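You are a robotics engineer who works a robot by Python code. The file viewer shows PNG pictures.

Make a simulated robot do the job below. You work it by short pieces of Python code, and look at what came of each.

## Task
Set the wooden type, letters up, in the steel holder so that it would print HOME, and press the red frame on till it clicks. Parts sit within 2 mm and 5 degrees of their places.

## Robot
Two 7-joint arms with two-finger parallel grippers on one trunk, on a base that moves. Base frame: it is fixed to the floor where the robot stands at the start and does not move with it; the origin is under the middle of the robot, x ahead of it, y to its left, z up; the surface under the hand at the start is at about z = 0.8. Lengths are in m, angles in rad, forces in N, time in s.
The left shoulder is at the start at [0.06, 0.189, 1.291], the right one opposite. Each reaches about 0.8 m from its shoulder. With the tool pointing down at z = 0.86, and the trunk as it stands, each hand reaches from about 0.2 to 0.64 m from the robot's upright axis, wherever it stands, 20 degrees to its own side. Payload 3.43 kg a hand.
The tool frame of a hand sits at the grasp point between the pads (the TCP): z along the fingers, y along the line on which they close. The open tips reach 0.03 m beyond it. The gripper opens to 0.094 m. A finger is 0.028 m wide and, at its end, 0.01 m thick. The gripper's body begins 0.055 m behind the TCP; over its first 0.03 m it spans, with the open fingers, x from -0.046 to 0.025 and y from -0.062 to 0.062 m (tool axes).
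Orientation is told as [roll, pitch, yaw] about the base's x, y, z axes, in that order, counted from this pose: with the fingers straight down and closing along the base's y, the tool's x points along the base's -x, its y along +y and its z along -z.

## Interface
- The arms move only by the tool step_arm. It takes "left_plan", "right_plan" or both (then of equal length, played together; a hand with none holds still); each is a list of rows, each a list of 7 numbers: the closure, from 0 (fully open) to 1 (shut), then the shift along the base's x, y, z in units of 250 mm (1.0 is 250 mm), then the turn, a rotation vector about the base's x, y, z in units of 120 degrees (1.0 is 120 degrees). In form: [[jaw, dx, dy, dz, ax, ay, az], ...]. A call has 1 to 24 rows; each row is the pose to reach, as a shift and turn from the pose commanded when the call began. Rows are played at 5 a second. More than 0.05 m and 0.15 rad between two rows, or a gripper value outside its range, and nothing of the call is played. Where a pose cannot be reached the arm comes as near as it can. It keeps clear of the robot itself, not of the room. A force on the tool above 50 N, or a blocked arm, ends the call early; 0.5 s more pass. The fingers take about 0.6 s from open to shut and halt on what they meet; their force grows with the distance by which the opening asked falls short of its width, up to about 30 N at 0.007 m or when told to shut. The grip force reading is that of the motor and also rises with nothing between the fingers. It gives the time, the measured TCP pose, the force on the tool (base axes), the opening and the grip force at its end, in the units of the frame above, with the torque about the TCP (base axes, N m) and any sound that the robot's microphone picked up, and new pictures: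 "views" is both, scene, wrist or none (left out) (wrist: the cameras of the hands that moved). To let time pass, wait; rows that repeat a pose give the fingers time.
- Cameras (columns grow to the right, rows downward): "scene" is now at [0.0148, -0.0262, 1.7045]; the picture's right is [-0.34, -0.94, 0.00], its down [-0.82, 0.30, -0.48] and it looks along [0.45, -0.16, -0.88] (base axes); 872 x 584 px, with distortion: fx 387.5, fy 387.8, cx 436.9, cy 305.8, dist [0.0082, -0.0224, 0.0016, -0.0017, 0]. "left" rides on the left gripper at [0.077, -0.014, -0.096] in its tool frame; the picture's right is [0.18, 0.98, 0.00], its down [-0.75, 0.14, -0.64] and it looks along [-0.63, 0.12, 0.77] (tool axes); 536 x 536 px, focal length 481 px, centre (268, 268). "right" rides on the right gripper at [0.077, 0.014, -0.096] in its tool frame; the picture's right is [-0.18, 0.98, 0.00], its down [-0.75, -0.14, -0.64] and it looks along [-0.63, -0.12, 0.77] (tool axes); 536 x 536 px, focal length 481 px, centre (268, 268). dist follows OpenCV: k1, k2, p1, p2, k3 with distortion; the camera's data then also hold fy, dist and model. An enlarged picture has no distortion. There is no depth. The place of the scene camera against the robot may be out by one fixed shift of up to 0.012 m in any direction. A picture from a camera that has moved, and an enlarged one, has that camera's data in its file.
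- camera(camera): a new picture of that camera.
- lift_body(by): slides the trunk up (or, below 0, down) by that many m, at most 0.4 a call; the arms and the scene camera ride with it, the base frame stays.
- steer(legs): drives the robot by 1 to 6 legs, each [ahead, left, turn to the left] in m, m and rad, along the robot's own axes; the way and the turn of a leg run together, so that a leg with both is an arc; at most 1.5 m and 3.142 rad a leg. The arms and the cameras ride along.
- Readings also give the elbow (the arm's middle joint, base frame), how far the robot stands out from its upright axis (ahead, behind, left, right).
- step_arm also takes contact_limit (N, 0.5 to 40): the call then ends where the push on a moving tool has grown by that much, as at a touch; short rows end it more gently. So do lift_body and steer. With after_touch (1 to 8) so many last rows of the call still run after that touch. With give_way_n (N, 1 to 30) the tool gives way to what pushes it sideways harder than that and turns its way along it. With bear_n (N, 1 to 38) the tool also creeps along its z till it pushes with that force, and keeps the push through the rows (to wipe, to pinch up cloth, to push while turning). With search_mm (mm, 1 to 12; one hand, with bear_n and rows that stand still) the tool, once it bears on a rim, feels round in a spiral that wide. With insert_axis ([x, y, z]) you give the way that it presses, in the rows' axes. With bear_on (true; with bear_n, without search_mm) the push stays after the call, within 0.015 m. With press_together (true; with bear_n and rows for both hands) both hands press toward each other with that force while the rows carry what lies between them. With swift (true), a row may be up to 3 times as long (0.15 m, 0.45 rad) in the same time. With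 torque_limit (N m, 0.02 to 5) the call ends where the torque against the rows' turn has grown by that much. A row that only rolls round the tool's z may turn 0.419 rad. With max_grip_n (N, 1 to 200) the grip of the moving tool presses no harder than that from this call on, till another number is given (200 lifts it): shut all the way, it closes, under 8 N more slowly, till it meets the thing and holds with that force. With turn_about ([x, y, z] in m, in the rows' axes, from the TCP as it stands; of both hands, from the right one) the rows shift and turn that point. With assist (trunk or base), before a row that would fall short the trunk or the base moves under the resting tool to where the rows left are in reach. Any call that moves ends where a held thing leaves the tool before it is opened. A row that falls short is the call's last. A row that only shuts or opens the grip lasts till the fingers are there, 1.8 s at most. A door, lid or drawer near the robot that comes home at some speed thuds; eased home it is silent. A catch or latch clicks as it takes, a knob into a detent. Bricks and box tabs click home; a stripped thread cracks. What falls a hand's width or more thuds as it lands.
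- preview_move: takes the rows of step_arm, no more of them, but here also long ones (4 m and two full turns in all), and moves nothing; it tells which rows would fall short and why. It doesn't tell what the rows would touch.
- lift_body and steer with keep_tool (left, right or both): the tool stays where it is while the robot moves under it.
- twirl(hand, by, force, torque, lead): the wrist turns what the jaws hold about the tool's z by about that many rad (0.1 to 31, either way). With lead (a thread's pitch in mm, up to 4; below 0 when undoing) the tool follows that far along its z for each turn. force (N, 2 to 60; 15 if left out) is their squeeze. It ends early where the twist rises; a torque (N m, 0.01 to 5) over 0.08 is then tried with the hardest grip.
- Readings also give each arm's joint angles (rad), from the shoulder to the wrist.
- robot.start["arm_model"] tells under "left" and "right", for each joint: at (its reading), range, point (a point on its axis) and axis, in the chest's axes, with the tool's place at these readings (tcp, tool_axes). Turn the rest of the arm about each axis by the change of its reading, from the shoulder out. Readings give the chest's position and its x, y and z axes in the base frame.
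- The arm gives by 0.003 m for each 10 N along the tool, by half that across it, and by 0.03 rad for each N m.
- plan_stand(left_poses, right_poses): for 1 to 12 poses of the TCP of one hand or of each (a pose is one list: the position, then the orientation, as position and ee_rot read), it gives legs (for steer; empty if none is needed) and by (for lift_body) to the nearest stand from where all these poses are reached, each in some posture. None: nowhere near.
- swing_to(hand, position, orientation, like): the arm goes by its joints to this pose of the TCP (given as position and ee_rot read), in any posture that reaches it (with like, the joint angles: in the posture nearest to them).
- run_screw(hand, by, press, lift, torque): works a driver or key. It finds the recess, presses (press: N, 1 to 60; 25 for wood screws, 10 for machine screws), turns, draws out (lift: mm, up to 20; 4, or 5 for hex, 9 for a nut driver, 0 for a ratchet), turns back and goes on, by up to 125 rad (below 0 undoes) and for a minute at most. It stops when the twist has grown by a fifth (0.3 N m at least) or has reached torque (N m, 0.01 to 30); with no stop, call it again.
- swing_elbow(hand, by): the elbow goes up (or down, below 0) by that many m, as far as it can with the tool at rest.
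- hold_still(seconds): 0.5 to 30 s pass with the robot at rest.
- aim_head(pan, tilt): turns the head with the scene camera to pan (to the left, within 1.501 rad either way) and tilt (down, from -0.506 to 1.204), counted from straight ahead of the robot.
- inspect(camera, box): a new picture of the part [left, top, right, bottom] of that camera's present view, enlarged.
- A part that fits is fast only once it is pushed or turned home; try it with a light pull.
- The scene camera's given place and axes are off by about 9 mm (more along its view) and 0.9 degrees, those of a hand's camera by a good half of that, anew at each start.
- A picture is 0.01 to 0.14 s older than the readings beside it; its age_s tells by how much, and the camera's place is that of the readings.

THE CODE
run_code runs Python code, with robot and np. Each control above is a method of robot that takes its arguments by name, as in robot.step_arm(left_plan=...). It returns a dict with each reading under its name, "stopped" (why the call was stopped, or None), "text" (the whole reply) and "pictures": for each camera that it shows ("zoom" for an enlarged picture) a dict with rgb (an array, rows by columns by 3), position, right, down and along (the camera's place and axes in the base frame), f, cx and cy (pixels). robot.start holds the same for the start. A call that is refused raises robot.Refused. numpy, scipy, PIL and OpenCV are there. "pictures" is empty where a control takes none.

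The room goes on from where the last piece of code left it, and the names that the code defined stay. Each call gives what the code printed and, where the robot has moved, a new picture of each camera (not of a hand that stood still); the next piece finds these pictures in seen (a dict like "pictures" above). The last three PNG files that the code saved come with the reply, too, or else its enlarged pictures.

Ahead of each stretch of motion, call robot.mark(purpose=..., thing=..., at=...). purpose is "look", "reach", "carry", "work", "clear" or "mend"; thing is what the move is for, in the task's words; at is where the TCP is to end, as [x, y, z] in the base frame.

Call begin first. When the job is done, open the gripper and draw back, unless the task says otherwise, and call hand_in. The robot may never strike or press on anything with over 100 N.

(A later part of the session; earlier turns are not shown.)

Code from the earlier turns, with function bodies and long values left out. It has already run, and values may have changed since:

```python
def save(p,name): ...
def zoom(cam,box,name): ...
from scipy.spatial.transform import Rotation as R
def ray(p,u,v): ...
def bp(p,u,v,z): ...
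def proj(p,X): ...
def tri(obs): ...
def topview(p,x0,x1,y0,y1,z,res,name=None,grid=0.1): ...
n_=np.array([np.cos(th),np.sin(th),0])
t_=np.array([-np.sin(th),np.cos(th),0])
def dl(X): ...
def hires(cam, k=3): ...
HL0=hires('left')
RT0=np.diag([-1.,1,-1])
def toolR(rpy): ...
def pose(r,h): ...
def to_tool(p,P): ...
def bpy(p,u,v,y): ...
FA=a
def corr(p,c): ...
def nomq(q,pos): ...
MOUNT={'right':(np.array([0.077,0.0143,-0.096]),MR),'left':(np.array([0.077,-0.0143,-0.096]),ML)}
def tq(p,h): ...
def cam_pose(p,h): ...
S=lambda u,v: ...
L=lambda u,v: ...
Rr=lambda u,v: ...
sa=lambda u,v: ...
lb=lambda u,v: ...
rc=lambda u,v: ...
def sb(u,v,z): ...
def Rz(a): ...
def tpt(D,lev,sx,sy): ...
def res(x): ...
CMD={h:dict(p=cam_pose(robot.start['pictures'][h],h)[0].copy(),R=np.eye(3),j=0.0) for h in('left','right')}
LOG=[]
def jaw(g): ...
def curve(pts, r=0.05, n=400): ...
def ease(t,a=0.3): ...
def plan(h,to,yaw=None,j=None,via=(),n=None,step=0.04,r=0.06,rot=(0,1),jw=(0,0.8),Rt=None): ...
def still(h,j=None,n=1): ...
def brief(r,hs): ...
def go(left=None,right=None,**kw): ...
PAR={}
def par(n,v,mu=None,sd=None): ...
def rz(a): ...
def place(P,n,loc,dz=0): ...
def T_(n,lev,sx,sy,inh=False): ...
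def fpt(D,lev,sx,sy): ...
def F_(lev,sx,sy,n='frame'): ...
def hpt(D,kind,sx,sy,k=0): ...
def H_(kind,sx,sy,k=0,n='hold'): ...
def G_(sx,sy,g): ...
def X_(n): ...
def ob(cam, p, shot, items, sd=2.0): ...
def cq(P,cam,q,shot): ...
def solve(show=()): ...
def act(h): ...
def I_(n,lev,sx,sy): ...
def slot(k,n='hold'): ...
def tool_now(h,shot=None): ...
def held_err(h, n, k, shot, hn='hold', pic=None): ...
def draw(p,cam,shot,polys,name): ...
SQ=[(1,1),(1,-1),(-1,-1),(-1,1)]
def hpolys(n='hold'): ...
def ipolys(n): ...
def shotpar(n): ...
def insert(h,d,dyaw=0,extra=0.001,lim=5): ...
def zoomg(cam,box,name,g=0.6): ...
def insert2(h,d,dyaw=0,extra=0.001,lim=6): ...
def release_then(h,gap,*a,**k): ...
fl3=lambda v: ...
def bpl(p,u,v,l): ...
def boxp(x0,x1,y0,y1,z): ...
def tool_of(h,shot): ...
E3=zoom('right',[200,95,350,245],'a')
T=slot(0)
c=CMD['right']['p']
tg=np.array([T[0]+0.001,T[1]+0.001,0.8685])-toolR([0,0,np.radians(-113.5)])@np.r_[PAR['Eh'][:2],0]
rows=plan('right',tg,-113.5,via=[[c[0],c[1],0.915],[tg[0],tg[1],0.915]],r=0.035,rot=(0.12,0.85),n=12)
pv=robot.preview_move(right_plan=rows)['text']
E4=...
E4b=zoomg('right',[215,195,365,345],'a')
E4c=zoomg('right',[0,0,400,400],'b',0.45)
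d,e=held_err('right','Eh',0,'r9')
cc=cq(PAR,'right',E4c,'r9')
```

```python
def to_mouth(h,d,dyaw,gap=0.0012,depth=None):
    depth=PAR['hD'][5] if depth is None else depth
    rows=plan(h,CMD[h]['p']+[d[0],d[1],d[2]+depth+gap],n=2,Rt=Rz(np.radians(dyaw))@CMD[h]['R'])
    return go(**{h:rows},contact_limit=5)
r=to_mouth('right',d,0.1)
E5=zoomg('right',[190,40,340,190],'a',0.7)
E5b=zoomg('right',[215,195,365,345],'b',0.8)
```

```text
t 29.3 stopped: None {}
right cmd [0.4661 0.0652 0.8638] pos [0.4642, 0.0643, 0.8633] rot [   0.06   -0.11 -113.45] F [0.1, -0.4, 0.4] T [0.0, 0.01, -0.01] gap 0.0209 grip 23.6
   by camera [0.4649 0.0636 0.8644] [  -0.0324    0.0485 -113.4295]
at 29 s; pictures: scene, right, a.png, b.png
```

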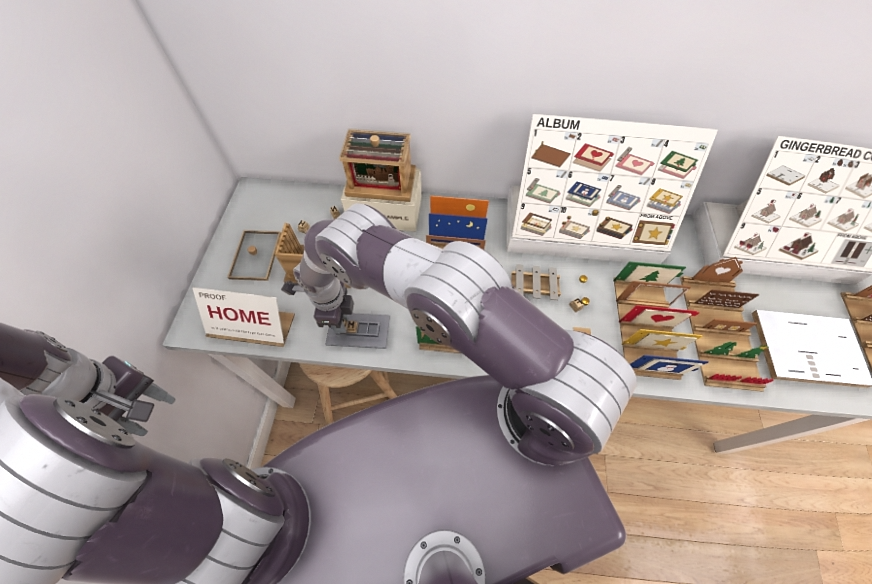

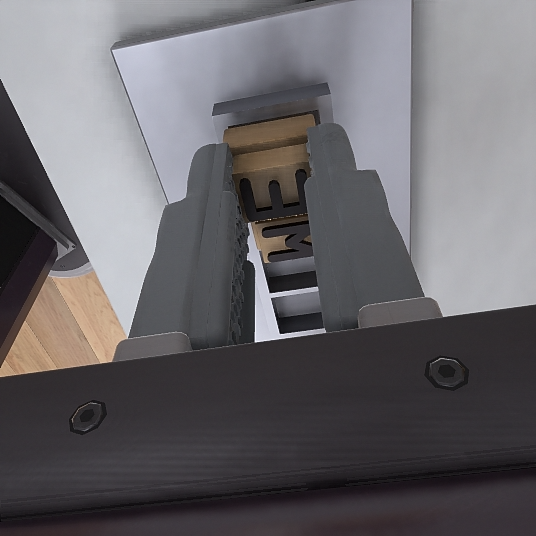

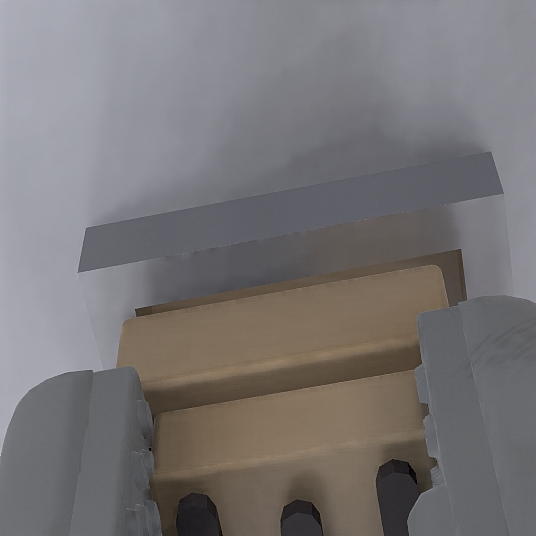

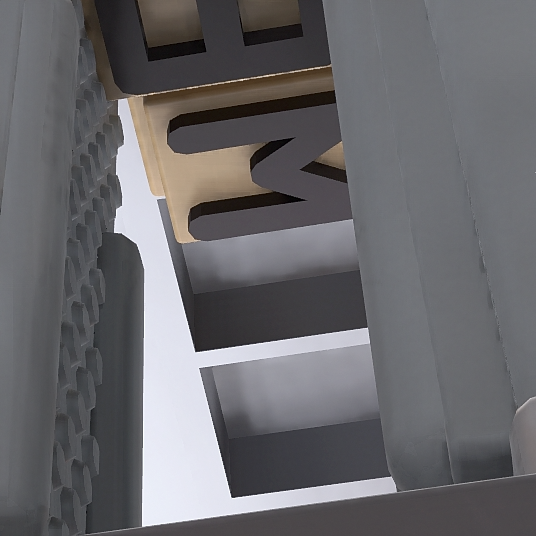

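```python
shotpar('r10')
ob('right',E5b,'r10',[(H_('poc',-1,-1,2),195,352),(H_('poc',-1,1,3),199,368),(H_('poc',-1,-1,3),231,498),(H_('flo',-1,-1,3),227,438),(H_('poc',-1,1,2),157,199)],1.2)
ob('right',E5,'r10',[(H_('rim',-1,1),77.5,273),(H_('rim',1,1),503.5,193.5),(H_('rim0',-1,1),86,227.5),(H_('rim0',1,1),491,151.5),(H_('poc',-1,1,0),134.5,309),(H_('poc',1,1,0),461,249)],1.2)
solve(['Eh','hold','r10'])
d,e=held_err('right','Eh',0,'r10');print(dl(d),tool_of('right','r10'))
for s_ in('r3','r4','r5','r6','r8','r9','r10'): print(s_,*tool_of('right',s_))
for r_,c_ in LOG: print(r_['time'],c_['right']['p'],r_['right_joint angles'],r_['chest position'],r_['chest axes'][2])
```

```text
cost 42.5331830469309
Eh [0.0008 0.0002 0.0446 0.0019 0.0079 0.0042] +- [0.0005 0.0002 0.0013 0.007  0.0113 0.0064]
hold [ 0.4525  0.0302 -0.4109] +- [0.0004 0.0004 0.0021]
r10 [-0.     -0.0009 -0.0006 -0.0003  0.0003 -0.0003] +- [0.0005 0.0006 0.0005 0.0014 0.0013 0.0012]
foot [0.466  0.0652 0.8197] to go [ 0.0014 -0.0006 -0.0108] turn error deg [ -0.1019  -0.7853 179.8934]
[ 0.0016 -0.     -0.0108] (array([0.4656, 0.0645, 0.8644]), array([  -0.0327,    0.0324, -113.4045]))
r3 [0.4584 0.0413 0.882 ] [ 0.2689  0.0087 66.3218]
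r4 [0.4579 0.0435 0.8662] [ 0.1622  0.1727 66.2815]
r5 [0.4584 0.0427 0.8631] [ 0.307   0.1134 66.7684]
r6 [0.4578 0.043  0.8546] [-0.1784  0.2771 66.4207]
r8 [ 0.5941 -0.1162  0.9197] [ -0.0211   0.3329 -83.7172]
r9 [0.4694 0.064  0.8694] [  -0.0143    0.0754 -113.4227]
r10 [0.4656 0.0645 0.8644] [  -0.0327    0.0324 -113.4045]
3.4 [ 0.245 -0.296  0.885] [0.532, 0.822, 0.794, 1.885, -0.005, -0.363, -0.225] [0.0021, 0.0004, 1.2891] [0.0012, 0.0, 1.0]
5.5 [ 0.2457 -0.2951  0.8448] [0.534, 0.965, 0.805, 1.752, -0.003, -0.382, -0.227] [0.0021, 0.0006, 1.2891] [0.0012, 0.0002, 1.0]
11.0 [0.4596 0.0414 0.882 ] [-0.522, 1.236, 0.265, 1.203, 0.009, 0.438, -0.644] [0.0021, 0.0023, 1.2885] [0.0017, 0.0013, 1.0]
12.1 [0.4595 0.0428 0.8662] [-0.525, 1.288, 0.26, 1.157, 0.009, 0.436, -0.639] [0.0021, 0.0023, 1.2885] [0.0017, 0.0013, 1.0]
13.4 [0.4589 0.0427 0.8632] [-0.524, 1.3, 0.258, 1.147, 0.009, 0.44, -0.649] [0.0022, 0.0023, 1.2884] [0.0017, 0.0013, 1.0]
15.1 [0.4584 0.0435 0.8548] [-0.527, 1.326, 0.257, 1.126, -0.007, 0.435, -0.627] [0.0021, 0.0023, 1.2884] [0.0017, 0.0013, 1.0]
15.7 [0.4584 0.0435 0.8548] [-0.527, 1.328, 0.255, 1.122, -0.007, 0.438, -0.627] [0.0021, 0.0023, 1.2884] [0.0017, 0.0013, 1.0]
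18.4 [ 0.5946 -0.1174  0.878 ] [-0.14, 1.583, 0.028, 0.707, -0.038, 0.826, -1.532] [0.0021, 0.0026, 1.2885] [0.0016, 0.0015, 1.0]
21.5 [ 0.5946 -0.1144  0.92  ] [-0.133, 1.412, 0.105, 0.82, 0.005, 0.803, 1.588] [0.0029, 0.0016, 1.2878] [0.0019, 0.0008, 1.0]
24.9 [ 0.5952 -0.1159  0.8456] [-0.133, 1.773, -0.026, 0.506, 0.0, 0.888, 1.583] [0.003, 0.0015, 1.2878] [0.002, 0.0007, 1.0]
25.7 [ 0.5952 -0.1159  0.8456] [-0.129, 1.78, -0.031, 0.501, 0.005, 0.892, 1.571] [0.0027, 0.0017, 1.2879] [0.0018, 0.0009, 1.0]
28.5 [0.4685 0.0654 0.8685] [-0.553, 1.309, 0.291, 1.009, -0.002, 0.531, 2.534] [0.002, 0.0019, 1.2878] [0.0016, 0.0015, 1.0]
29.3 [0.4661 0.0652 0.8638] [-0.557, 1.318, 0.297, 1.007, -0.002, 0.52, 2.538] [0.0021, 0.0019, 1.2878] [0.0016, 0.0015, 1.0]
at 29 s; pictures: none, as the robot has not moved
```

```python
r=insert2('right',d,0.1,extra=0.0007)
E6=zoomg('right',[190,40,340,190],'a',0.7)
```

```text
planned end [0.4675 0.0646 0.8522]
t 31.1 stopped: stopped in row 5 (right hand): the force on the tool changed by as much as was asked; the commanded pose now lies on the row's line, as far along as the tool got {}
right cmd [0.4668 0.0642 0.8541] pos [0.4658, 0.0638, 0.854] rot [   0.06   -0.11 -113.45] F [0.3, 0.9, 0.7] T [0.0, 0.01, 0.0] gap 0.0209 grip 23.6
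   by camera [0.4668 0.0642 0.8541] [  -0.0721    0.0357 -113.4335]
at 31 s; pictures: scene, right, a.png
```

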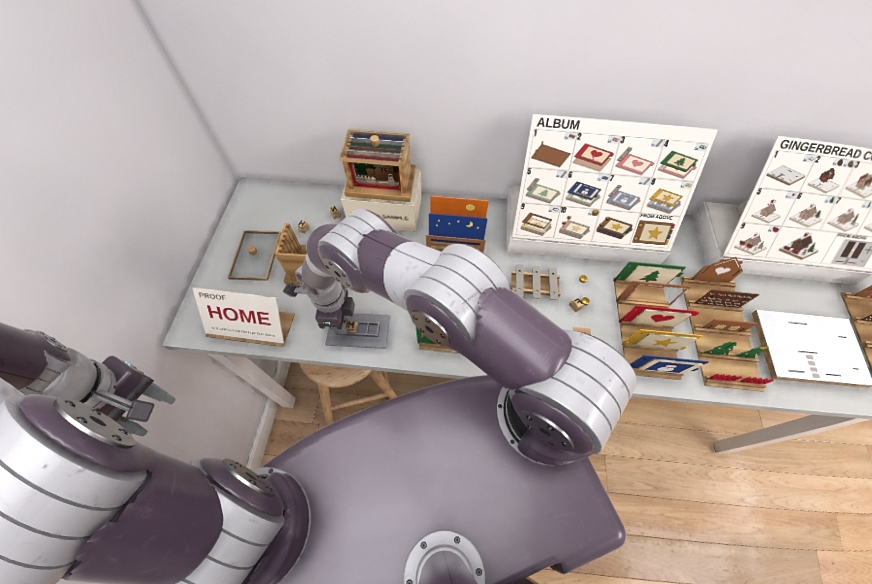

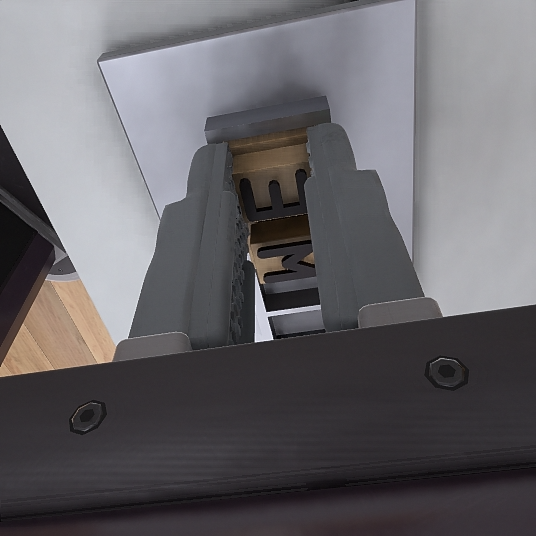

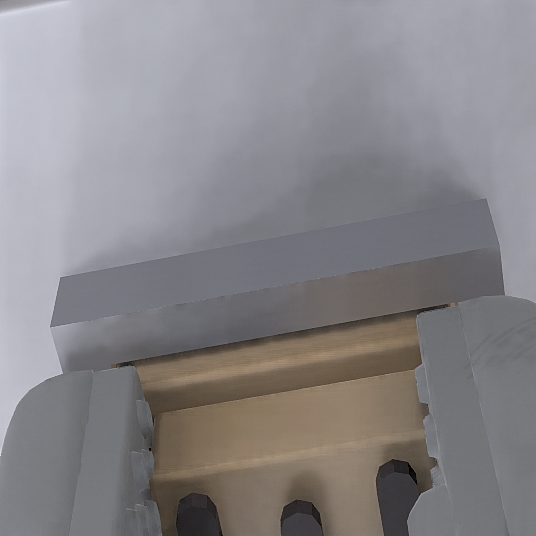

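```python
c=CMD['right']['p']
robot.mark(purpose='clear',thing='wooden type E',at=fl3(c))
r=go(right=still('right',jaw(0.04)),views='none')
tg=[0.217,-0.385,1.06]
robot.mark(purpose='look',thing='wooden type O',at=tg)
rows=plan('right',tg,None,jaw(0.055),via=[[c[0],c[1],1.04]],r=0.13,jw=(0.15,0.6))
pv=robot.preview_move(right_plan=rows)['text'];print(len(rows),pv)
if 'every row' in pv: r=go(right=rows)
```

```text
t 31.6 stopped: None {}
right cmd [0.4668 0.0642 0.8541] pos [0.4657, 0.063, 0.854] rot [  -0.06   -0.23 -113.45] F [-0.1, 0.1, 0.3] T [0.0, 0.0, 0.01] gap 0.0398 grip 0.1
24 every row is in reach
t 37.4 stopped: None {}
right cmd [ 0.217 -0.385  1.06 ] pos [0.2176, -0.386, 1.0594] rot [   0.23   -0.06 -113.62] F [0.5, -0.4, -0.3] T [-0.01, 0.01, -0.03] gap 0.055 grip 0.2
   by camera [ 0.217  -0.3863  1.0604] [   0.1043    0.1089 -113.4476]
at 37 s; pictures: scene, right
```

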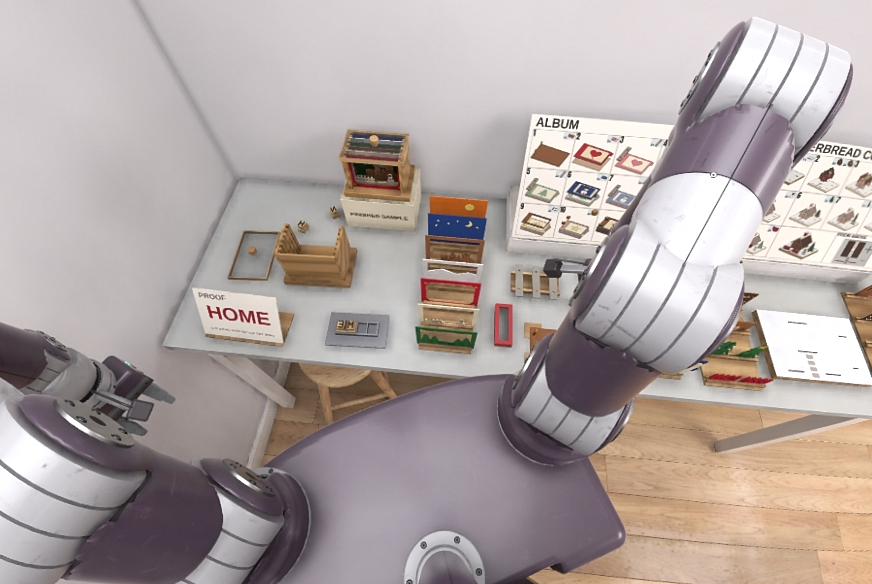

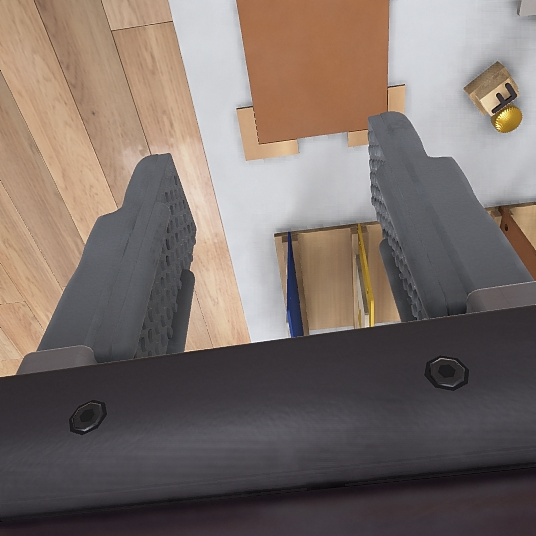

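```python
zoom('scene',[170,255,310,355],'a')
zoom('scene',[235,200,370,295],'b')
zoom('scene',[390,160,540,270],'c')
```

```text
at 37 s; pictures: a.png, b.png, c.png
```

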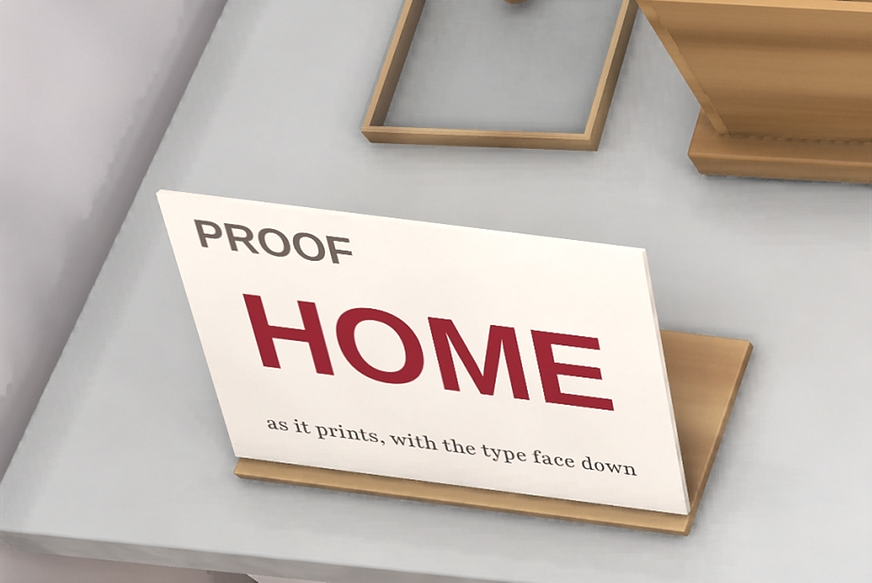

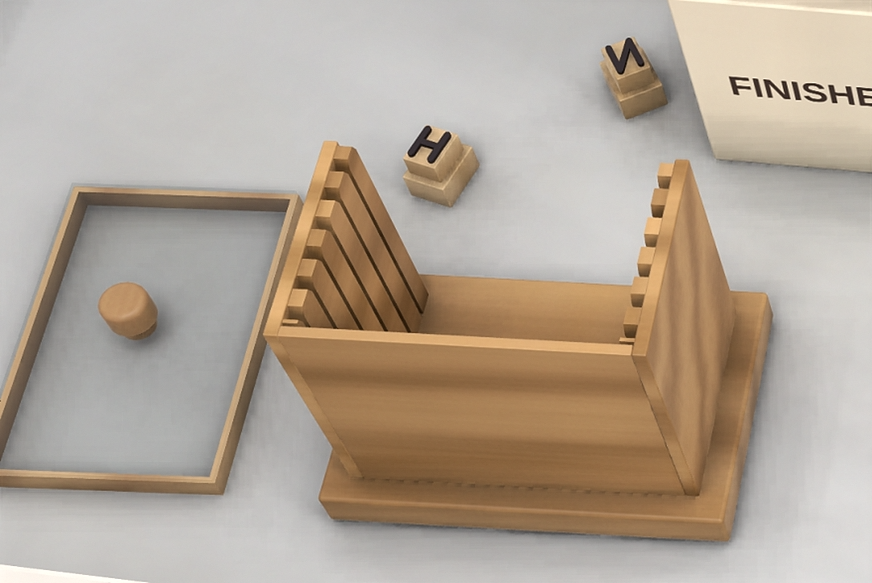

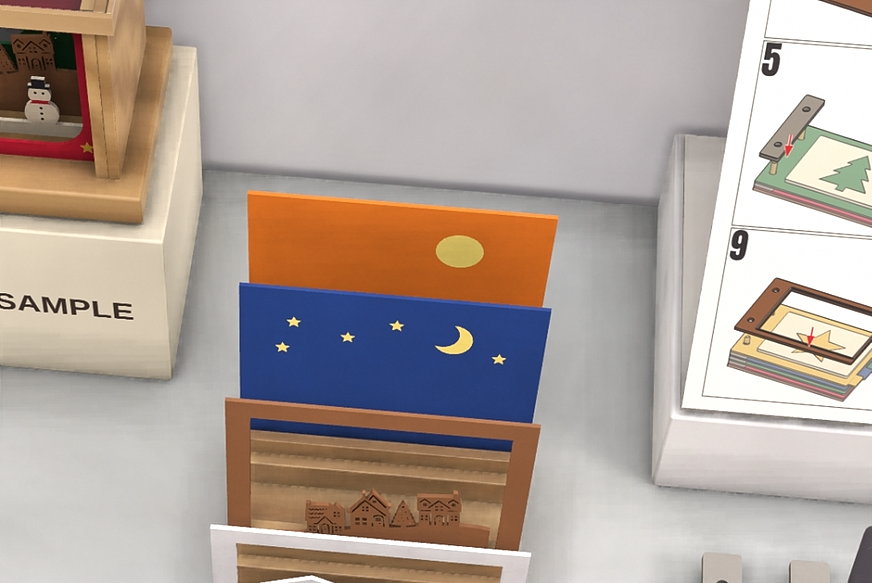

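```python
def W(d,l,z): return d*n_+l*t_+np.array([0,0,z])
def simcam(h,p,yaw):
    Rm=toolR([0,0,np.radians(yaw)]); M=Rm@MOUNT[h][1]
    return corr(dict(position=np.array(p)+Rm@MOUNT[h][0],right=M[:,0],down=M[:,1],along=M[:,2],f=481.3,cx=268,cy=268),h)
for (d_,l_,z_,yw) in[(0.68,-0.03,1.17,-40),(0.67,0.0,1.17,-65),(0.655,0.05,1.17,-85)]:
    q=simcam('right',W(d_,l_,z_),yw)
    print(dl(q['position']),np.round(proj(q,np.array([W(a,b,.81) for a,b in[(.71,.06),(.86,.06),(.86,-.12),(.71,-.12)]]+[W(.675,.04,1.0),W(.67,-.1,1.0)]))).tolist())
    rows=plan('right',W(d_,l_,z_),yw,0.0,via=[W(0.45,-0.2,1.15)],r=0.1); print(len(rows),robot.preview_move(right_plan=rows)['text'])
cS=corr(robot.camera(camera='scene')['pictures']['scene'],'scene')
print([dl(bp(cS,*uv,z)) for uv,z in[((507,251),.8),((512,236),.86),((532,115),1.05),((532,115),1.1),((532,115),1.15),((238,179),.8),((495,200),.8)]])
print([dl(bp(cS,*uv,z)) for uv,z in[((347,130),1.0),((409,134),1.0),((340,160),1.0),((402,165),1.0),((341,199),.88),((417,205),.88),((348,225),.8),((415,231),.8)]])
```

```text
[ 0.614  -0.0001  1.2675] [[381.0, -45.0], [431.0, 115.0], [269.0, 190.0], [193.0, 64.0], [394.0, -40.0], [147.0, 89.0]]
16 right hand would fall short: row 12, 13, 14, 15, 16 (row 12: joint 6 at its end (1 is at the shoulder); short by 0.02 m and 0.052 rad; no clear posture reaches the last pose from here; it does with the base 0.1 m ahead and 0.0 to the left; it does with the tool turned by [0.192, -0.175, 0.0] rad about the base axes; with assist the robot looks for a place from which the rows are in reach)
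[0.6228 0.055  1.2675] [[351.0, -57.0], [469.0, 62.0], [336.0, 197.0], [223.0, 118.0], [327.0, -20.0], [171.0, 179.0]]
16 right hand would fall short: row 12, 13, 14, 15, 16 (row 12: joint 6 at its end (1 is at the shoulder); short by 0.019 m and 0.035 rad; no clear posture reaches the last pose from here; it does with the base 0.1 m ahead and 0.0 to the left; it does with the tool turned by [0.105, -0.244, 0.0] rad about the base axes; with assist the robot looks for a place from which the rows are in reach)
[0.6295 0.1178 1.2675] [[331.0, -13.0], [486.0, 43.0], [394.0, 206.0], [267.0, 171.0], [298.0, 74.0], [226.0, 262.0]]
17 right hand would fall short: row 13, 14, 15, 16, 17 (row 13: joint 6 at its end (1 is at the shoulder); short by 0.029 m and 0.035 rad; no clear posture reaches the last pose from here; it does with the base 0.1 m ahead and 0.0 to the left; it does with the tool turned by [0.017, -0.262, 0.0] rad about the base axes; with assist the robot looks for a place from which the rows are in reach)
[array([ 0.6741, -0.1833,  0.8   ]), array([ 0.6807, -0.1871,  0.86  ]), array([ 0.9273, -0.2168,  1.05  ]), array([ 0.8564, -0.2005,  1.1   ]), array([ 0.7856, -0.1843,  1.15  ]), array([0.9108, 0.6591, 0.8   ]), array([ 0.8663, -0.1539,  0.8   ])]
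[array([0.9048, 0.272 , 1.    ]), array([0.8984, 0.104 , 1.    ]), array([0.7894, 0.272 , 1.    ]), array([0.7805, 0.1125, 1.    ]), array([0.7696, 0.2915, 0.88  ]), array([0.7592, 0.0774, 0.88  ]), array([0.7438, 0.2834, 0.8   ]), array([0.732 , 0.0843, 0.8   ])]
at 37 s; pictures: scene
```

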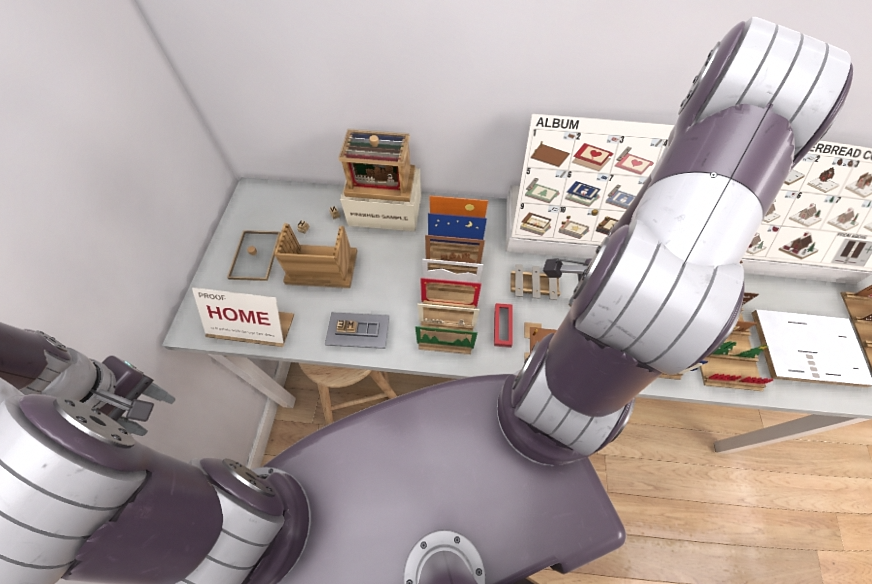

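```python
def simcam(h,p,Rt):
    Rm=Rt@RT0; M=Rm@MOUNT[h][1]
    return corr(dict(position=np.array(p)+Rm@MOUNT[h][0],right=M[:,0],down=M[:,1],along=M[:,2],f=481.3,cx=268,cy=268),h)
for (d_,l_,z_,yw,ln) in[(0.68,0.05,1.14,-113,18),(0.66,0.0,1.14,-140,30),(0.66,-0.02,1.13,-155,35),(0.64,0.02,1.13,-135,30)]:
    Rt=R.from_rotvec(-t_*np.radians(ln)).as_matrix()@Rz(np.radians(yw))
    q=simcam('right',W(d_,l_,z_),Rt)
    print(dl(q['position']),np.round(proj(q,np.array([W(a,b,.81) for a,b in[(.71,.06),(.86,.06),(.86,-.12),(.71,-.12)]]+[W(.675,.04,1.0),W(.67,-.1,1.0)]))).tolist())
    rows=plan('right',W(d_,l_,z_),None,0.0,via=[W(0.45,-0.2,1.13)],r=0.1,Rt=Rt); print(len(rows),robot.preview_move(right_plan=rows)['text'])
```

```text
[0.6587 0.1218 1.2356] [[169.0, -8.0], [346.0, -57.0], [360.0, 145.0], [225.0, 191.0], [176.0, 108.0], [233.0, 311.0]]
17 every row is in reach
[0.6466 0.0598 1.2449] [[95.0, 29.0], [226.0, -105.0], [346.0, 78.0], [242.0, 188.0], [118.0, 77.0], [290.0, 268.0]]
16 every row is in reach
[0.6491 0.0272 1.2414] [[77.0, 87.0], [171.0, -74.0], [336.0, 66.0], [259.0, 203.0], [80.0, 110.0], [311.0, 263.0]]
15 every row is in reach
[0.622  0.0831 1.2322] [[129.0, 18.0], [269.0, -101.0], [366.0, 89.0], [257.0, 189.0], [183.0, 73.0], [320.0, 273.0]]
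16 every row is in reach
at 37 s; pictures: scene
```

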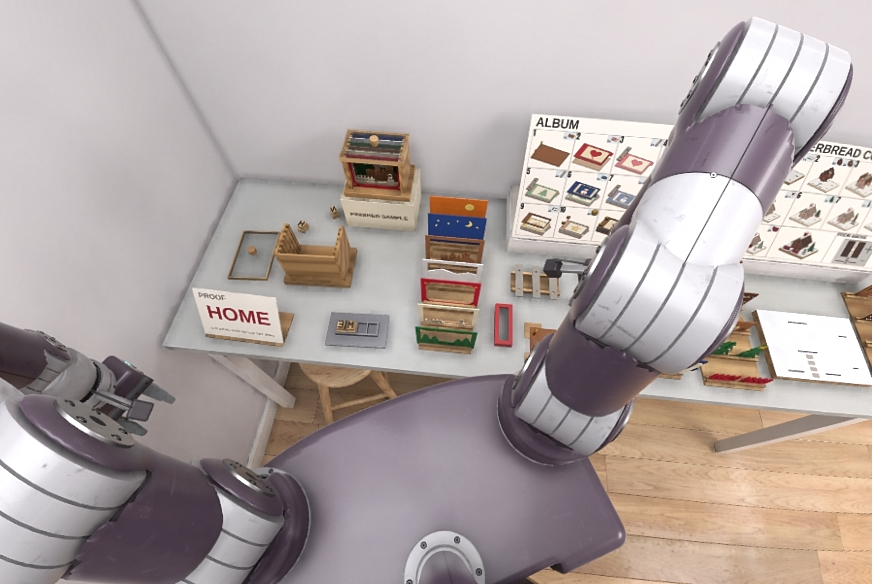

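```python
Rt=R.from_rotvec(-t_*np.radians(20)).as_matrix()@Rz(np.radians(-95)); tg=W(0.695,0.05,1.14)
q=simcam('right',tg,Rt)
print(dl(q['position']),np.round(proj(q,np.array([W(a,b,.81) for a,b in[(.71,.06),(.86,.06),(.86,-.12),(.71,-.12)]]+[W(.675,.04,1.0),W(.67,-.1,1.0)]))).tolist())
rows=plan('right',tg,None,jaw(0.07),via=[W(0.48,-0.15,1.13)],r=0.1,Rt=Rt)
pv=robot.preview_move(right_plan=rows)['text'];print(len(rows),pv)
if 'every row' in pv:
    robot.mark(purpose='look',thing='wooden type O',at=fl3(tg))
    r=go(right=rows)
```

```text
[0.6491 0.1212 1.2271] [[131.0, -48.0], [317.0, -31.0], [284.0, 164.0], [141.0, 174.0], [120.0, 76.0], [127.0, 301.0]]
18 every row is in reach
t 42.0 stopped: None {}
right cmd [ 0.6593 -0.2255  1.14  ] pos [0.6581, -0.2264, 1.1393] rot [ 18.85  -6.13 -95.97] F [-0.2, -0.6, -0.3] T [0.04, 0.01, -0.03] gap 0.0697 grip 0.1
   by camera [ 0.6583 -0.2262  1.1382] [ 18.8142  -5.9584 -95.9064]
at 42 s; pictures: scene, right
```

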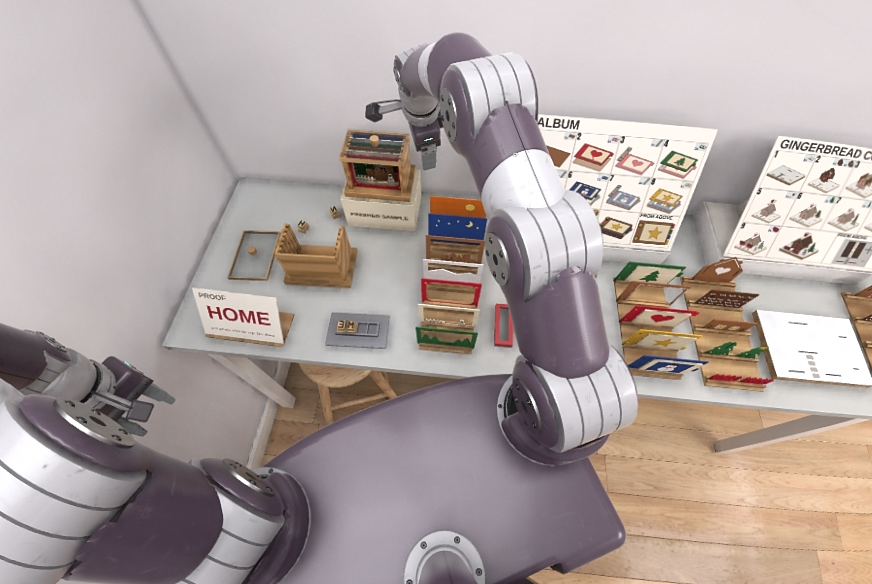

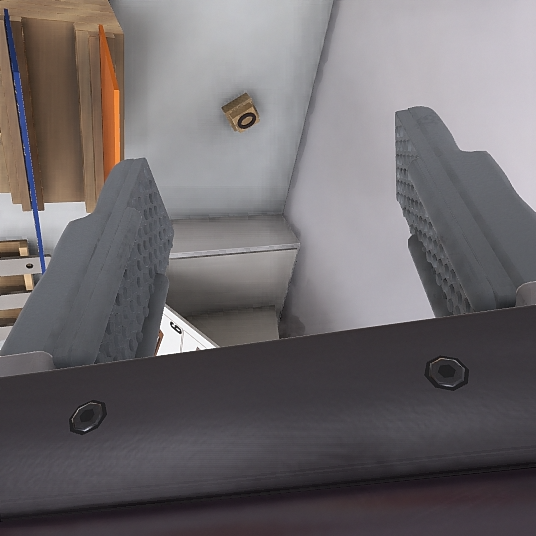

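```python
O1=zoom('right',[200,72,280,152],'a')
O1w=zoomg('right',[0,0,350,350],'b',0.8)
print(r['text'])
```

```text
time: 42.0
left_position: [0.2975, 0.3699, 1.0834]
left_ee_rot: [-0.001, 0.002, 0.697]
left_contact_force: [-0.2, 0.0, -0.6]
left_torque: [-0.01, 0.03, -0.02]
left_finger_gap: 0.0481
left_grip_force: 0.1
left_joint angles: [0.656, 0.297, 0.442, 2.086, 0.003, 0.318, 0.038]
left_elbow: [0.2029, 0.2989, 1.5343]
right_position: [0.6581, -0.2264, 1.1393]
right_ee_rot: [0.329, -0.107, -1.675]
right_contact_force: [-0.2, -0.6, -0.3]
right_torque: [0.04, 0.01, -0.03]
right_finger_gap: 0.0697
right_grip_force: 0.1
right_joint angles: [0.021, 0.904, 0.145, 1.038, -0.19, 0.738, 1.758]
right_elbow: [0.3372, -0.1941, 1.4367]
right joints allow a turn about the tool's z of: [1.222, -4.712]
trunk travel left (down, up): [-0.861, 0.129]
robot x, y, heading: [0.0029, -0.0007, -0.002]
stands out: [0.712, 0.246, 0.423, 0.265]
chest position: [0.0028, 0.0003, 1.2879]
chest axes: [[1.0, 0.0, -0.002], [0.0, 1.0, -0.0005], [0.002, 0.0005, 1.0]]
head pan, tilt: [-0.347, 1.068]
at 42 s; pictures: a.png, b.png
```

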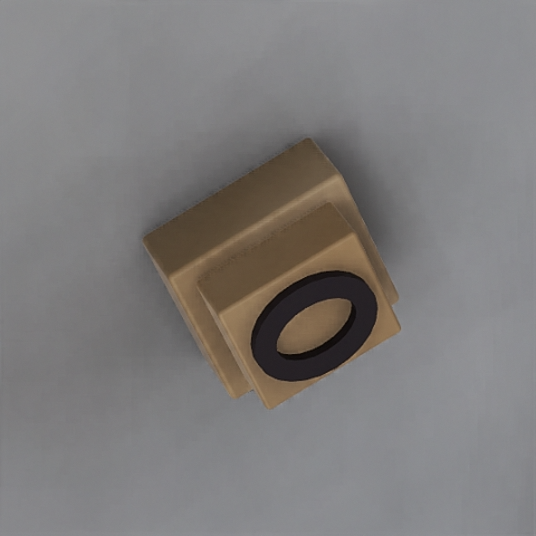

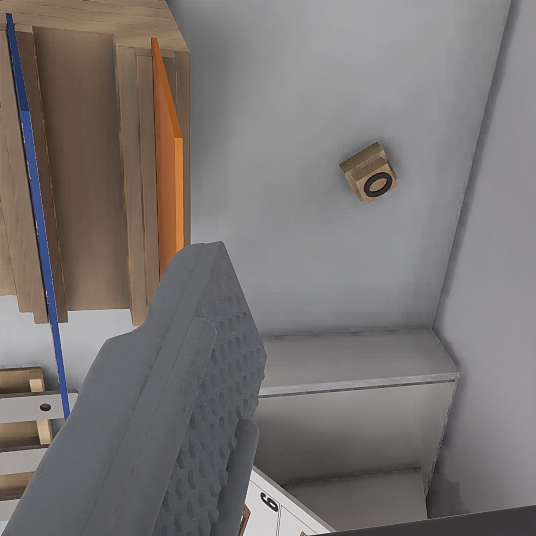

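```python
shotpar('r11'); cO=corr(O1w,'right'); p0=bp(cO,368,165,.81)
par('O',[p0[0],p0[1],0.2])
ob('right',O1,'r11',[(T_('O',*o[:3]),*o[3:]) for o in [(3,-1,1,217,313),(3,1,1,354,232),(3,1,-1,401,331),(3,-1,-1,269,410),(2,-1,1,197,280),(2,1,1,330,201),(1,-1,1,168,277),(1,1,1,340,174),(1,1,-1,399,300),(1,-1,-1,234,400),(0,-1,1,142,238),(0,1,1,309,137)]],2)
solve(['O','H','zt']); print(dl(np.r_[PAR['O'][:2],0]),np.degrees(PAR['O'][2]),dl(np.r_[PAR['H'][:2],0]),np.degrees(PAR['H'][2]))
cO=corr(O1w,'right')
print('back edge',dl(bp(cO,510,0,.8)),dl(bp(cO,433,328,.8)),'plinth',dl(bp(cO,258,335,.8)),'rack back',dl(bp(cO,164,0,.8)))
zS=zoom('scene',[320,110,560,270],'a'); cS=corr(zS,'scene')
print([dl(bp(cO,178,138,z)) for z in(.98,1.0,1.02)],[dl(bp(cO,154,39,z)) for z in(.88,.9,.92)],[dl(bp(cO,189,51,z)) for z in(.88,.9)])
```

```text
cost 44.70285599212281
O [ 0.715  -0.3713  0.1413] +- [0.0014 0.0016 0.0066]
H [ 0.8228  0.0943 -0.7243] +- [0.0015 0.001  0.0196]
zt [0.8005] +- [0.0013]
[ 0.8033 -0.0624  0.    ] 8.095685908433868 [0.7205 0.4083 0.    ] -41.498509433336125
back edge [0.8824 0.0361 0.8   ] [ 0.871  -0.1914  0.8   ] plinth [ 0.7361 -0.1822  0.8   ] rack back [0.6895 0.0255 0.8   ]
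[array([0.6735, 0.0256, 0.98  ]), array([0.6715, 0.0333, 1.    ]), array([0.6695, 0.041 , 1.02  ])] [array([0.6767, 0.0285, 0.88  ]), array([0.6751, 0.0338, 0.9   ]), array([0.6735, 0.0391, 0.92  ])] [array([0.6905, 0.0243, 0.88  ]), array([0.6881, 0.0298, 0.9   ])]
at 42 s; pictures: a.png
```

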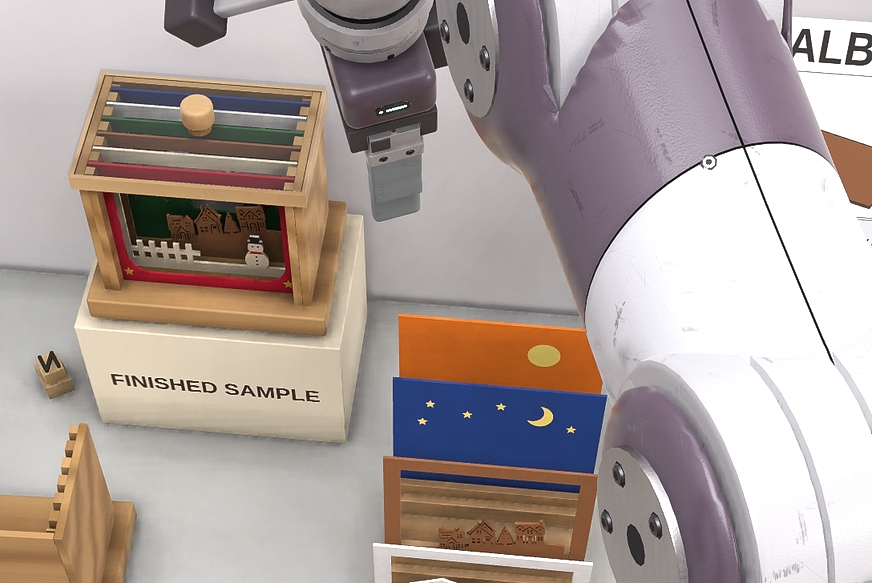

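```python
cA=corr(FA,'scene');cL=corr(HL0,'left')
o1,d1=ray(cL,884,118);_,d2=ray(cL,937,0);nL=np.cross(d1,d2)
def onp(p,u,v):
    o,d=ray(p,u,v); return o+d*((o1-o)@nL)/(d@nL)
a_,b_=onp(cA,482,215),onp(cA,503,335); print('leg1',dl(a_),dl(b_),'foot',dl(a_+(b_-a_)*(-a_[2])/(b_-a_)[2]),'rung',dl(onp(cA,495,289)))
zr=onp(cA,495,289)[2]; print('leg2 at rung',dl(bp(cA,705,240,zr)),[dl(bp(cA,655,175,z)) for z in(.35,.4)])
def to_rel(stance,p,yaw):
    # a pose as it would stand to the robot at that stance (d,l,heading in table axes), given in the present robot's frame
    a=np.radians(stance[2]-23); return Rz(-a)@(np.array(p)-W(stance[0],stance[1],0)),yaw-np.degrees(a)
def test(st,h,seq,other=None):
    rows=[];y0=np.degrees(R.from_matrix(CMD[h]['R']).as_euler('xyz'))[2]
    for p,yw in seq:
        p,yw=to_rel(st,p,yw); rv=R.from_matrix(Rz(np.radians(yw))@CMD[h]['R'].T).as_rotvec()
        rows.append([.5,*fl3((p-CMD[h]['p'])/.25),*fl3(rv/np.radians(120))])
    kw={h+'_plan':rows}
    if other is not None:
        o='left' if h=='right' else 'right'; rv=R.from_matrix(Rz(np.radians(other[3]))@CMD[o]['R'].T).as_rotvec()
        kw[o+'_plan']=[[.5,*fl3((np.array(other[:3])-CMD[o]['p'])/.25),*fl3(rv/np.radians(120))]]*len(rows)
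    print(st,h,robot.preview_move(**kw)['text'])
Op=PAR['O'][:2];Hp=PAR['H'][:2];Fp=PAR['frame'][:2];s2=slot(2)[:2];s3=slot(3)[:2];hc=PAR['hold'][:2]
z_=lambda p,z:np.r_[p[:2],z]
test((0.165,-0.04,23),'right',[(z_(Op,1.08),-82),(z_(Op,.845),-82),(z_(Op,1.08),-82),(z_(s2,1.05),-113),(z_(s2,.853),-113)])
test((0.166,-0.056,-25),'left',[(W(.6,.3,1.08),20),(z_(Hp,1.0),48),(z_(Hp,.845),48),(z_(Hp,1.0),48),(z_(s3,1.0),66),(z_(s3,.853),66)],other=(0.25,-.38,1.1,-95))
test((0.05,0.17,-35),'left',[(W(.6,.3,1.08),20),(z_(Hp,1.0),48),(z_(Hp,.845),48),(z_(Hp,1.0),48),(z_(s3,1.0),66),(z_(s3,.853),66),(z_(s3,1.0),66),(z_(Fp,1.0),-25),(z_(Fp,.835),-25),(z_(Fp,1.0),-25),(z_(hc,1.0),66),(z_(hc,.84),66)],other=(0.25,-.38,1.1,-95))
```

```text
leg1 [0.3861 0.4056 0.3372] [0.3205 0.4437 0.0303] foot [0.3141 0.4474 0.    ] rung [0.3483 0.4278 0.159 ]
leg2 at rung [0.4182 0.1875 0.159 ] [array([0.435 , 0.2245, 0.35  ]), array([0.4192, 0.216 , 0.4   ])]
(0.165, -0.04, 23) right every row is in reach
(0.166, -0.056, -25) left left hand would fall short: row 5, 6 (row 5: the arm would meet the robot's body; short by 0.005 m and 0.0 rad; another posture of the arm reaches the last pose; with assist the robot looks for a place from which the rows are in reach)
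(0.05, 0.17, -35) left every row is in reach
at 42 s; pictures: scene
```

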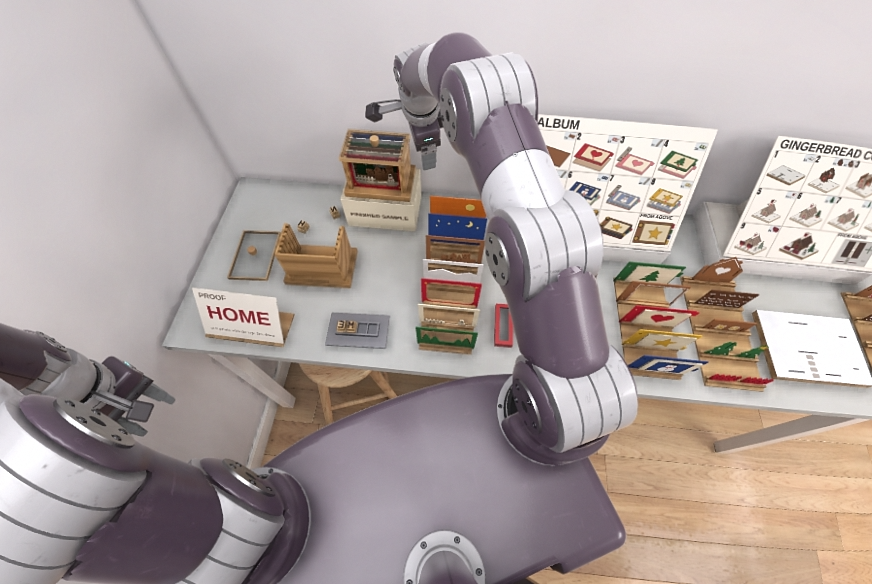

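```python
def leg_to(st,cur):
    x,y,h=cur; a=np.radians(st[2]-23)-h; D=W(st[0],st[1],0)-[x,y,0]
    w=Rz(-h-a/2)@D*((a/2)/np.sin(a/2) if abs(a)>1e-6 else 1); return fl3([w[0],w[1],a])
leg=leg_to((0.144,-0.062,33),r['robot x, y, heading']);print(leg)
robot.mark(purpose='reach',thing='wooden type O',at=fl3([*PAR['O'][:2],0.845]))
r=robot.steer(legs=[leg],keep_tool='right');print(r['text'])
```

```text
[0.09545450872010458, -0.12145895029441046, 0.17653292519943295]
time: 45.9
left_position: [0.3346, 0.3034, 1.0829]
left_ee_rot: [-0.002, 0.001, 0.873]
left_contact_force: [0.5, 0.3, 0.7]
left_torque: [0.0, -0.04, -0.02]
left_finger_gap: 0.0481
left_grip_force: 0.0
left_joint angles: [0.654, 0.297, 0.442, 2.084, 0.003, 0.318, 0.04]
left_elbow: [0.2517, 0.2173, 1.5366]
right_position: [0.6587, -0.228, 1.1385]
right_ee_rot: [0.328, -0.108, -1.675]
right_contact_force: [0.4, -0.3, 0.1]
right_torque: [0.01, 0.0, 0.01]
right_finger_gap: 0.0697
right_grip_force: 0.0
right_joint angles: [-0.044, 0.401, 0.435, 1.602, -0.461, 0.463, 2.264]
right_elbow: [0.3947, -0.242, 1.5184]
trunk travel left (down, up): [-0.861, 0.129]
robot x, y, heading: [0.1034, -0.115, 0.174]
stands out: [0.577, 0.26, 0.423, 0.259]
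chest position: [0.1078, -0.1108, 1.2882]
chest axes: [[0.985, 0.1723, -0.0012], [-0.1723, 0.985, -0.0008], [0.001, 0.001, 1.0]]
head pan, tilt: [-0.347, 1.068]
at 46 s; pictures: scene, left
```

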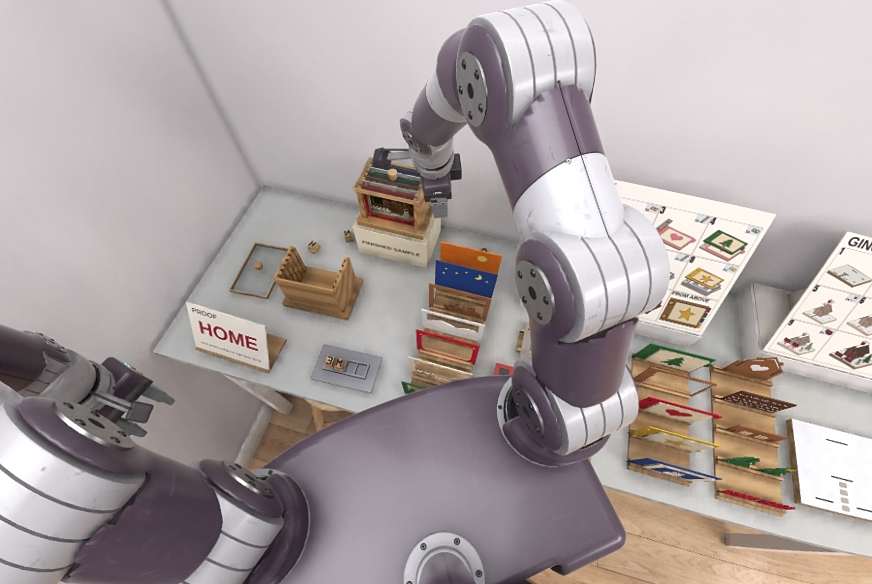

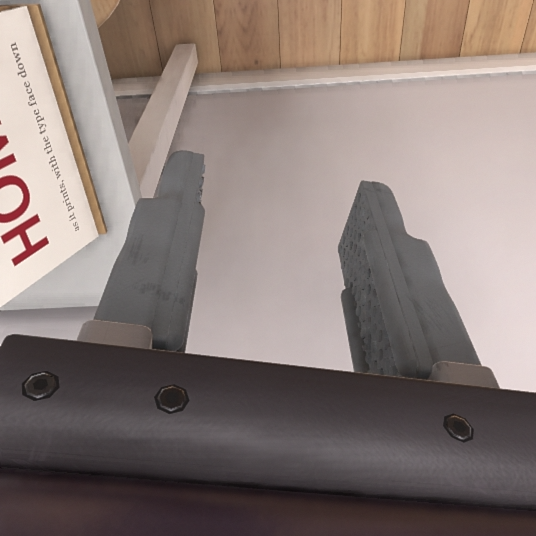

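```python
CMD['left']['p']=np.array([0.3355,0.3035,1.083]);CMD['left']['R']=Rz(0.873)
O2=zoom('right',[200,72,280,152],'a'); print(cam_pose(O2,'right')[0])
CMD['right']['p']=np.array([0.6595,-0.2272,1.14])
shotpar('r12')
def tpolys(n,inh=False): return [('w',[T_(n,l,a,b,inh)(PAR) for a,b in SQ],(0,255,0)) for l in range(4)]
draw(O2,'right','r12',tpolys('O'),'a.png')
Op=PAR['O']; yO=np.degrees(Op[2])-90
rows=plan('right',z_(Op,0.885),yO,jaw(0.044),via=[z_(Op,1.10)],r=0.06,rot=(0,0.5),jw=(0,0.5),step=0.033)
print(len(rows),robot.preview_move(right_plan=rows+[rows[-1][:3]+[rows[-1][3]-0.041/.25]+rows[-1][4:]])['text'])
```

```text
[ 0.6588 -0.2273  1.1382]
16 every row is in reach
at 46 s; pictures: scene, a.png
```

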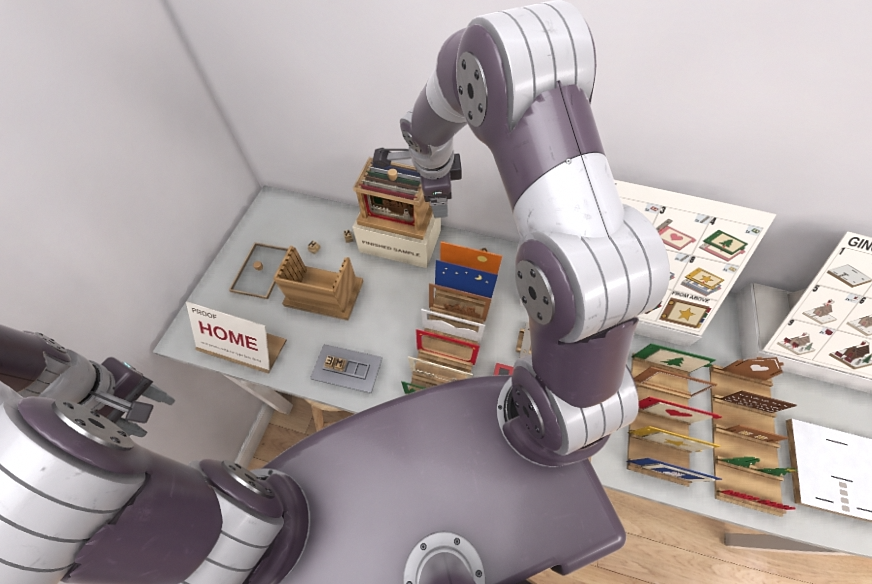

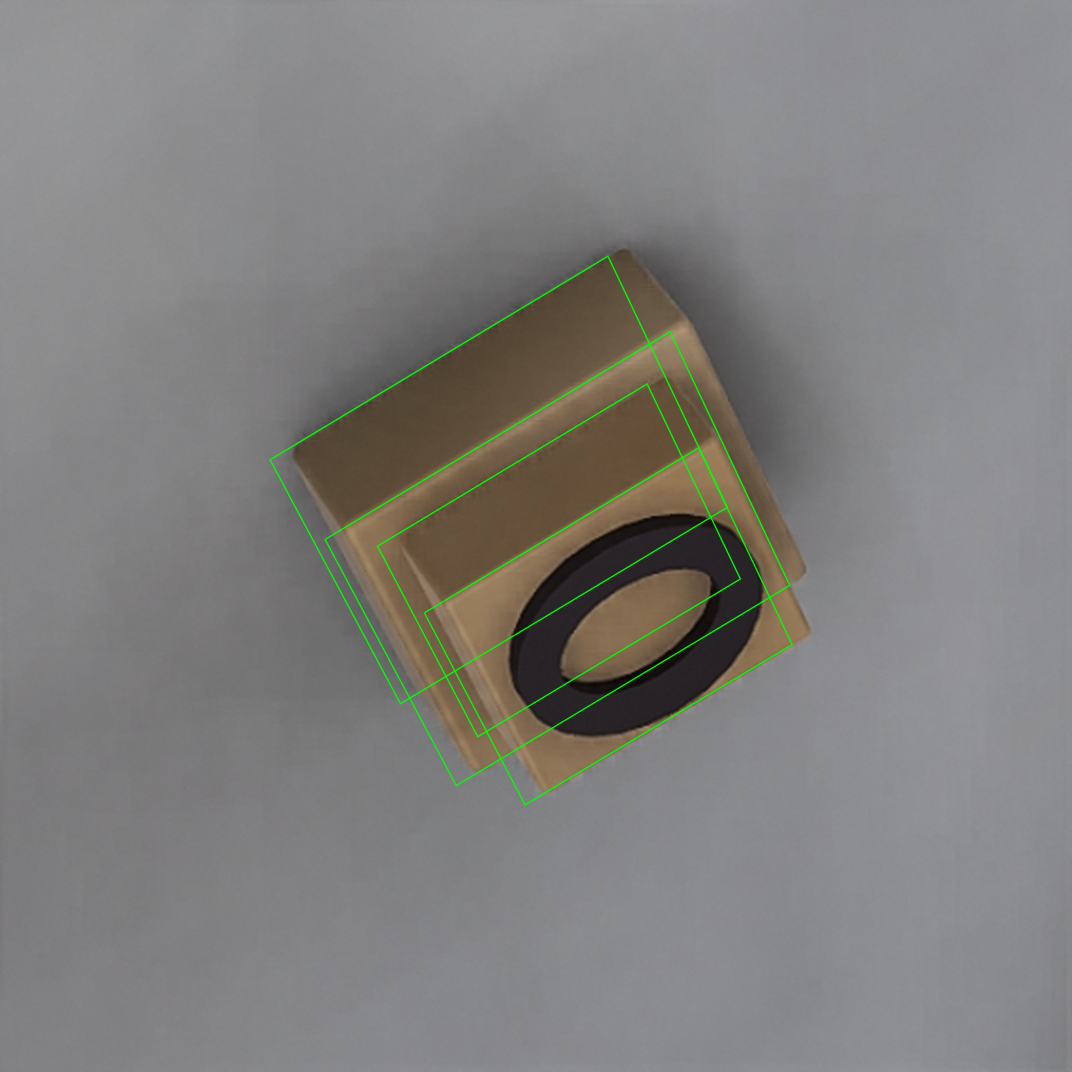

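```python
r=go(right=rows)
O3=zoom('right',[200,40,350,190],'a')
zoom('scene',[420,170,570,290],'b');print(r['right_joint angles'],r['right_elbow'])
```

```text
t 49.9 stopped: None {}
right cmd [ 0.715  -0.3713  0.885 ] pos [0.7135, -0.3716, 0.8826] rot [ -0.29  -0.17 -81.76] F [0.0, 0.2, -0.1] T [0.03, 0.03, 0.0] gap 0.0439 grip 0.1
   by camera [ 0.7145 -0.3716  0.884 ] [ -0.331   -0.0301 -81.8814]
[0.332, 1.443, 0.182, 0.78, -0.007, 0.74, 1.274] [0.5061, -0.3395, 1.2649]
at 50 s; pictures: scene, right, a.png, b.png
```

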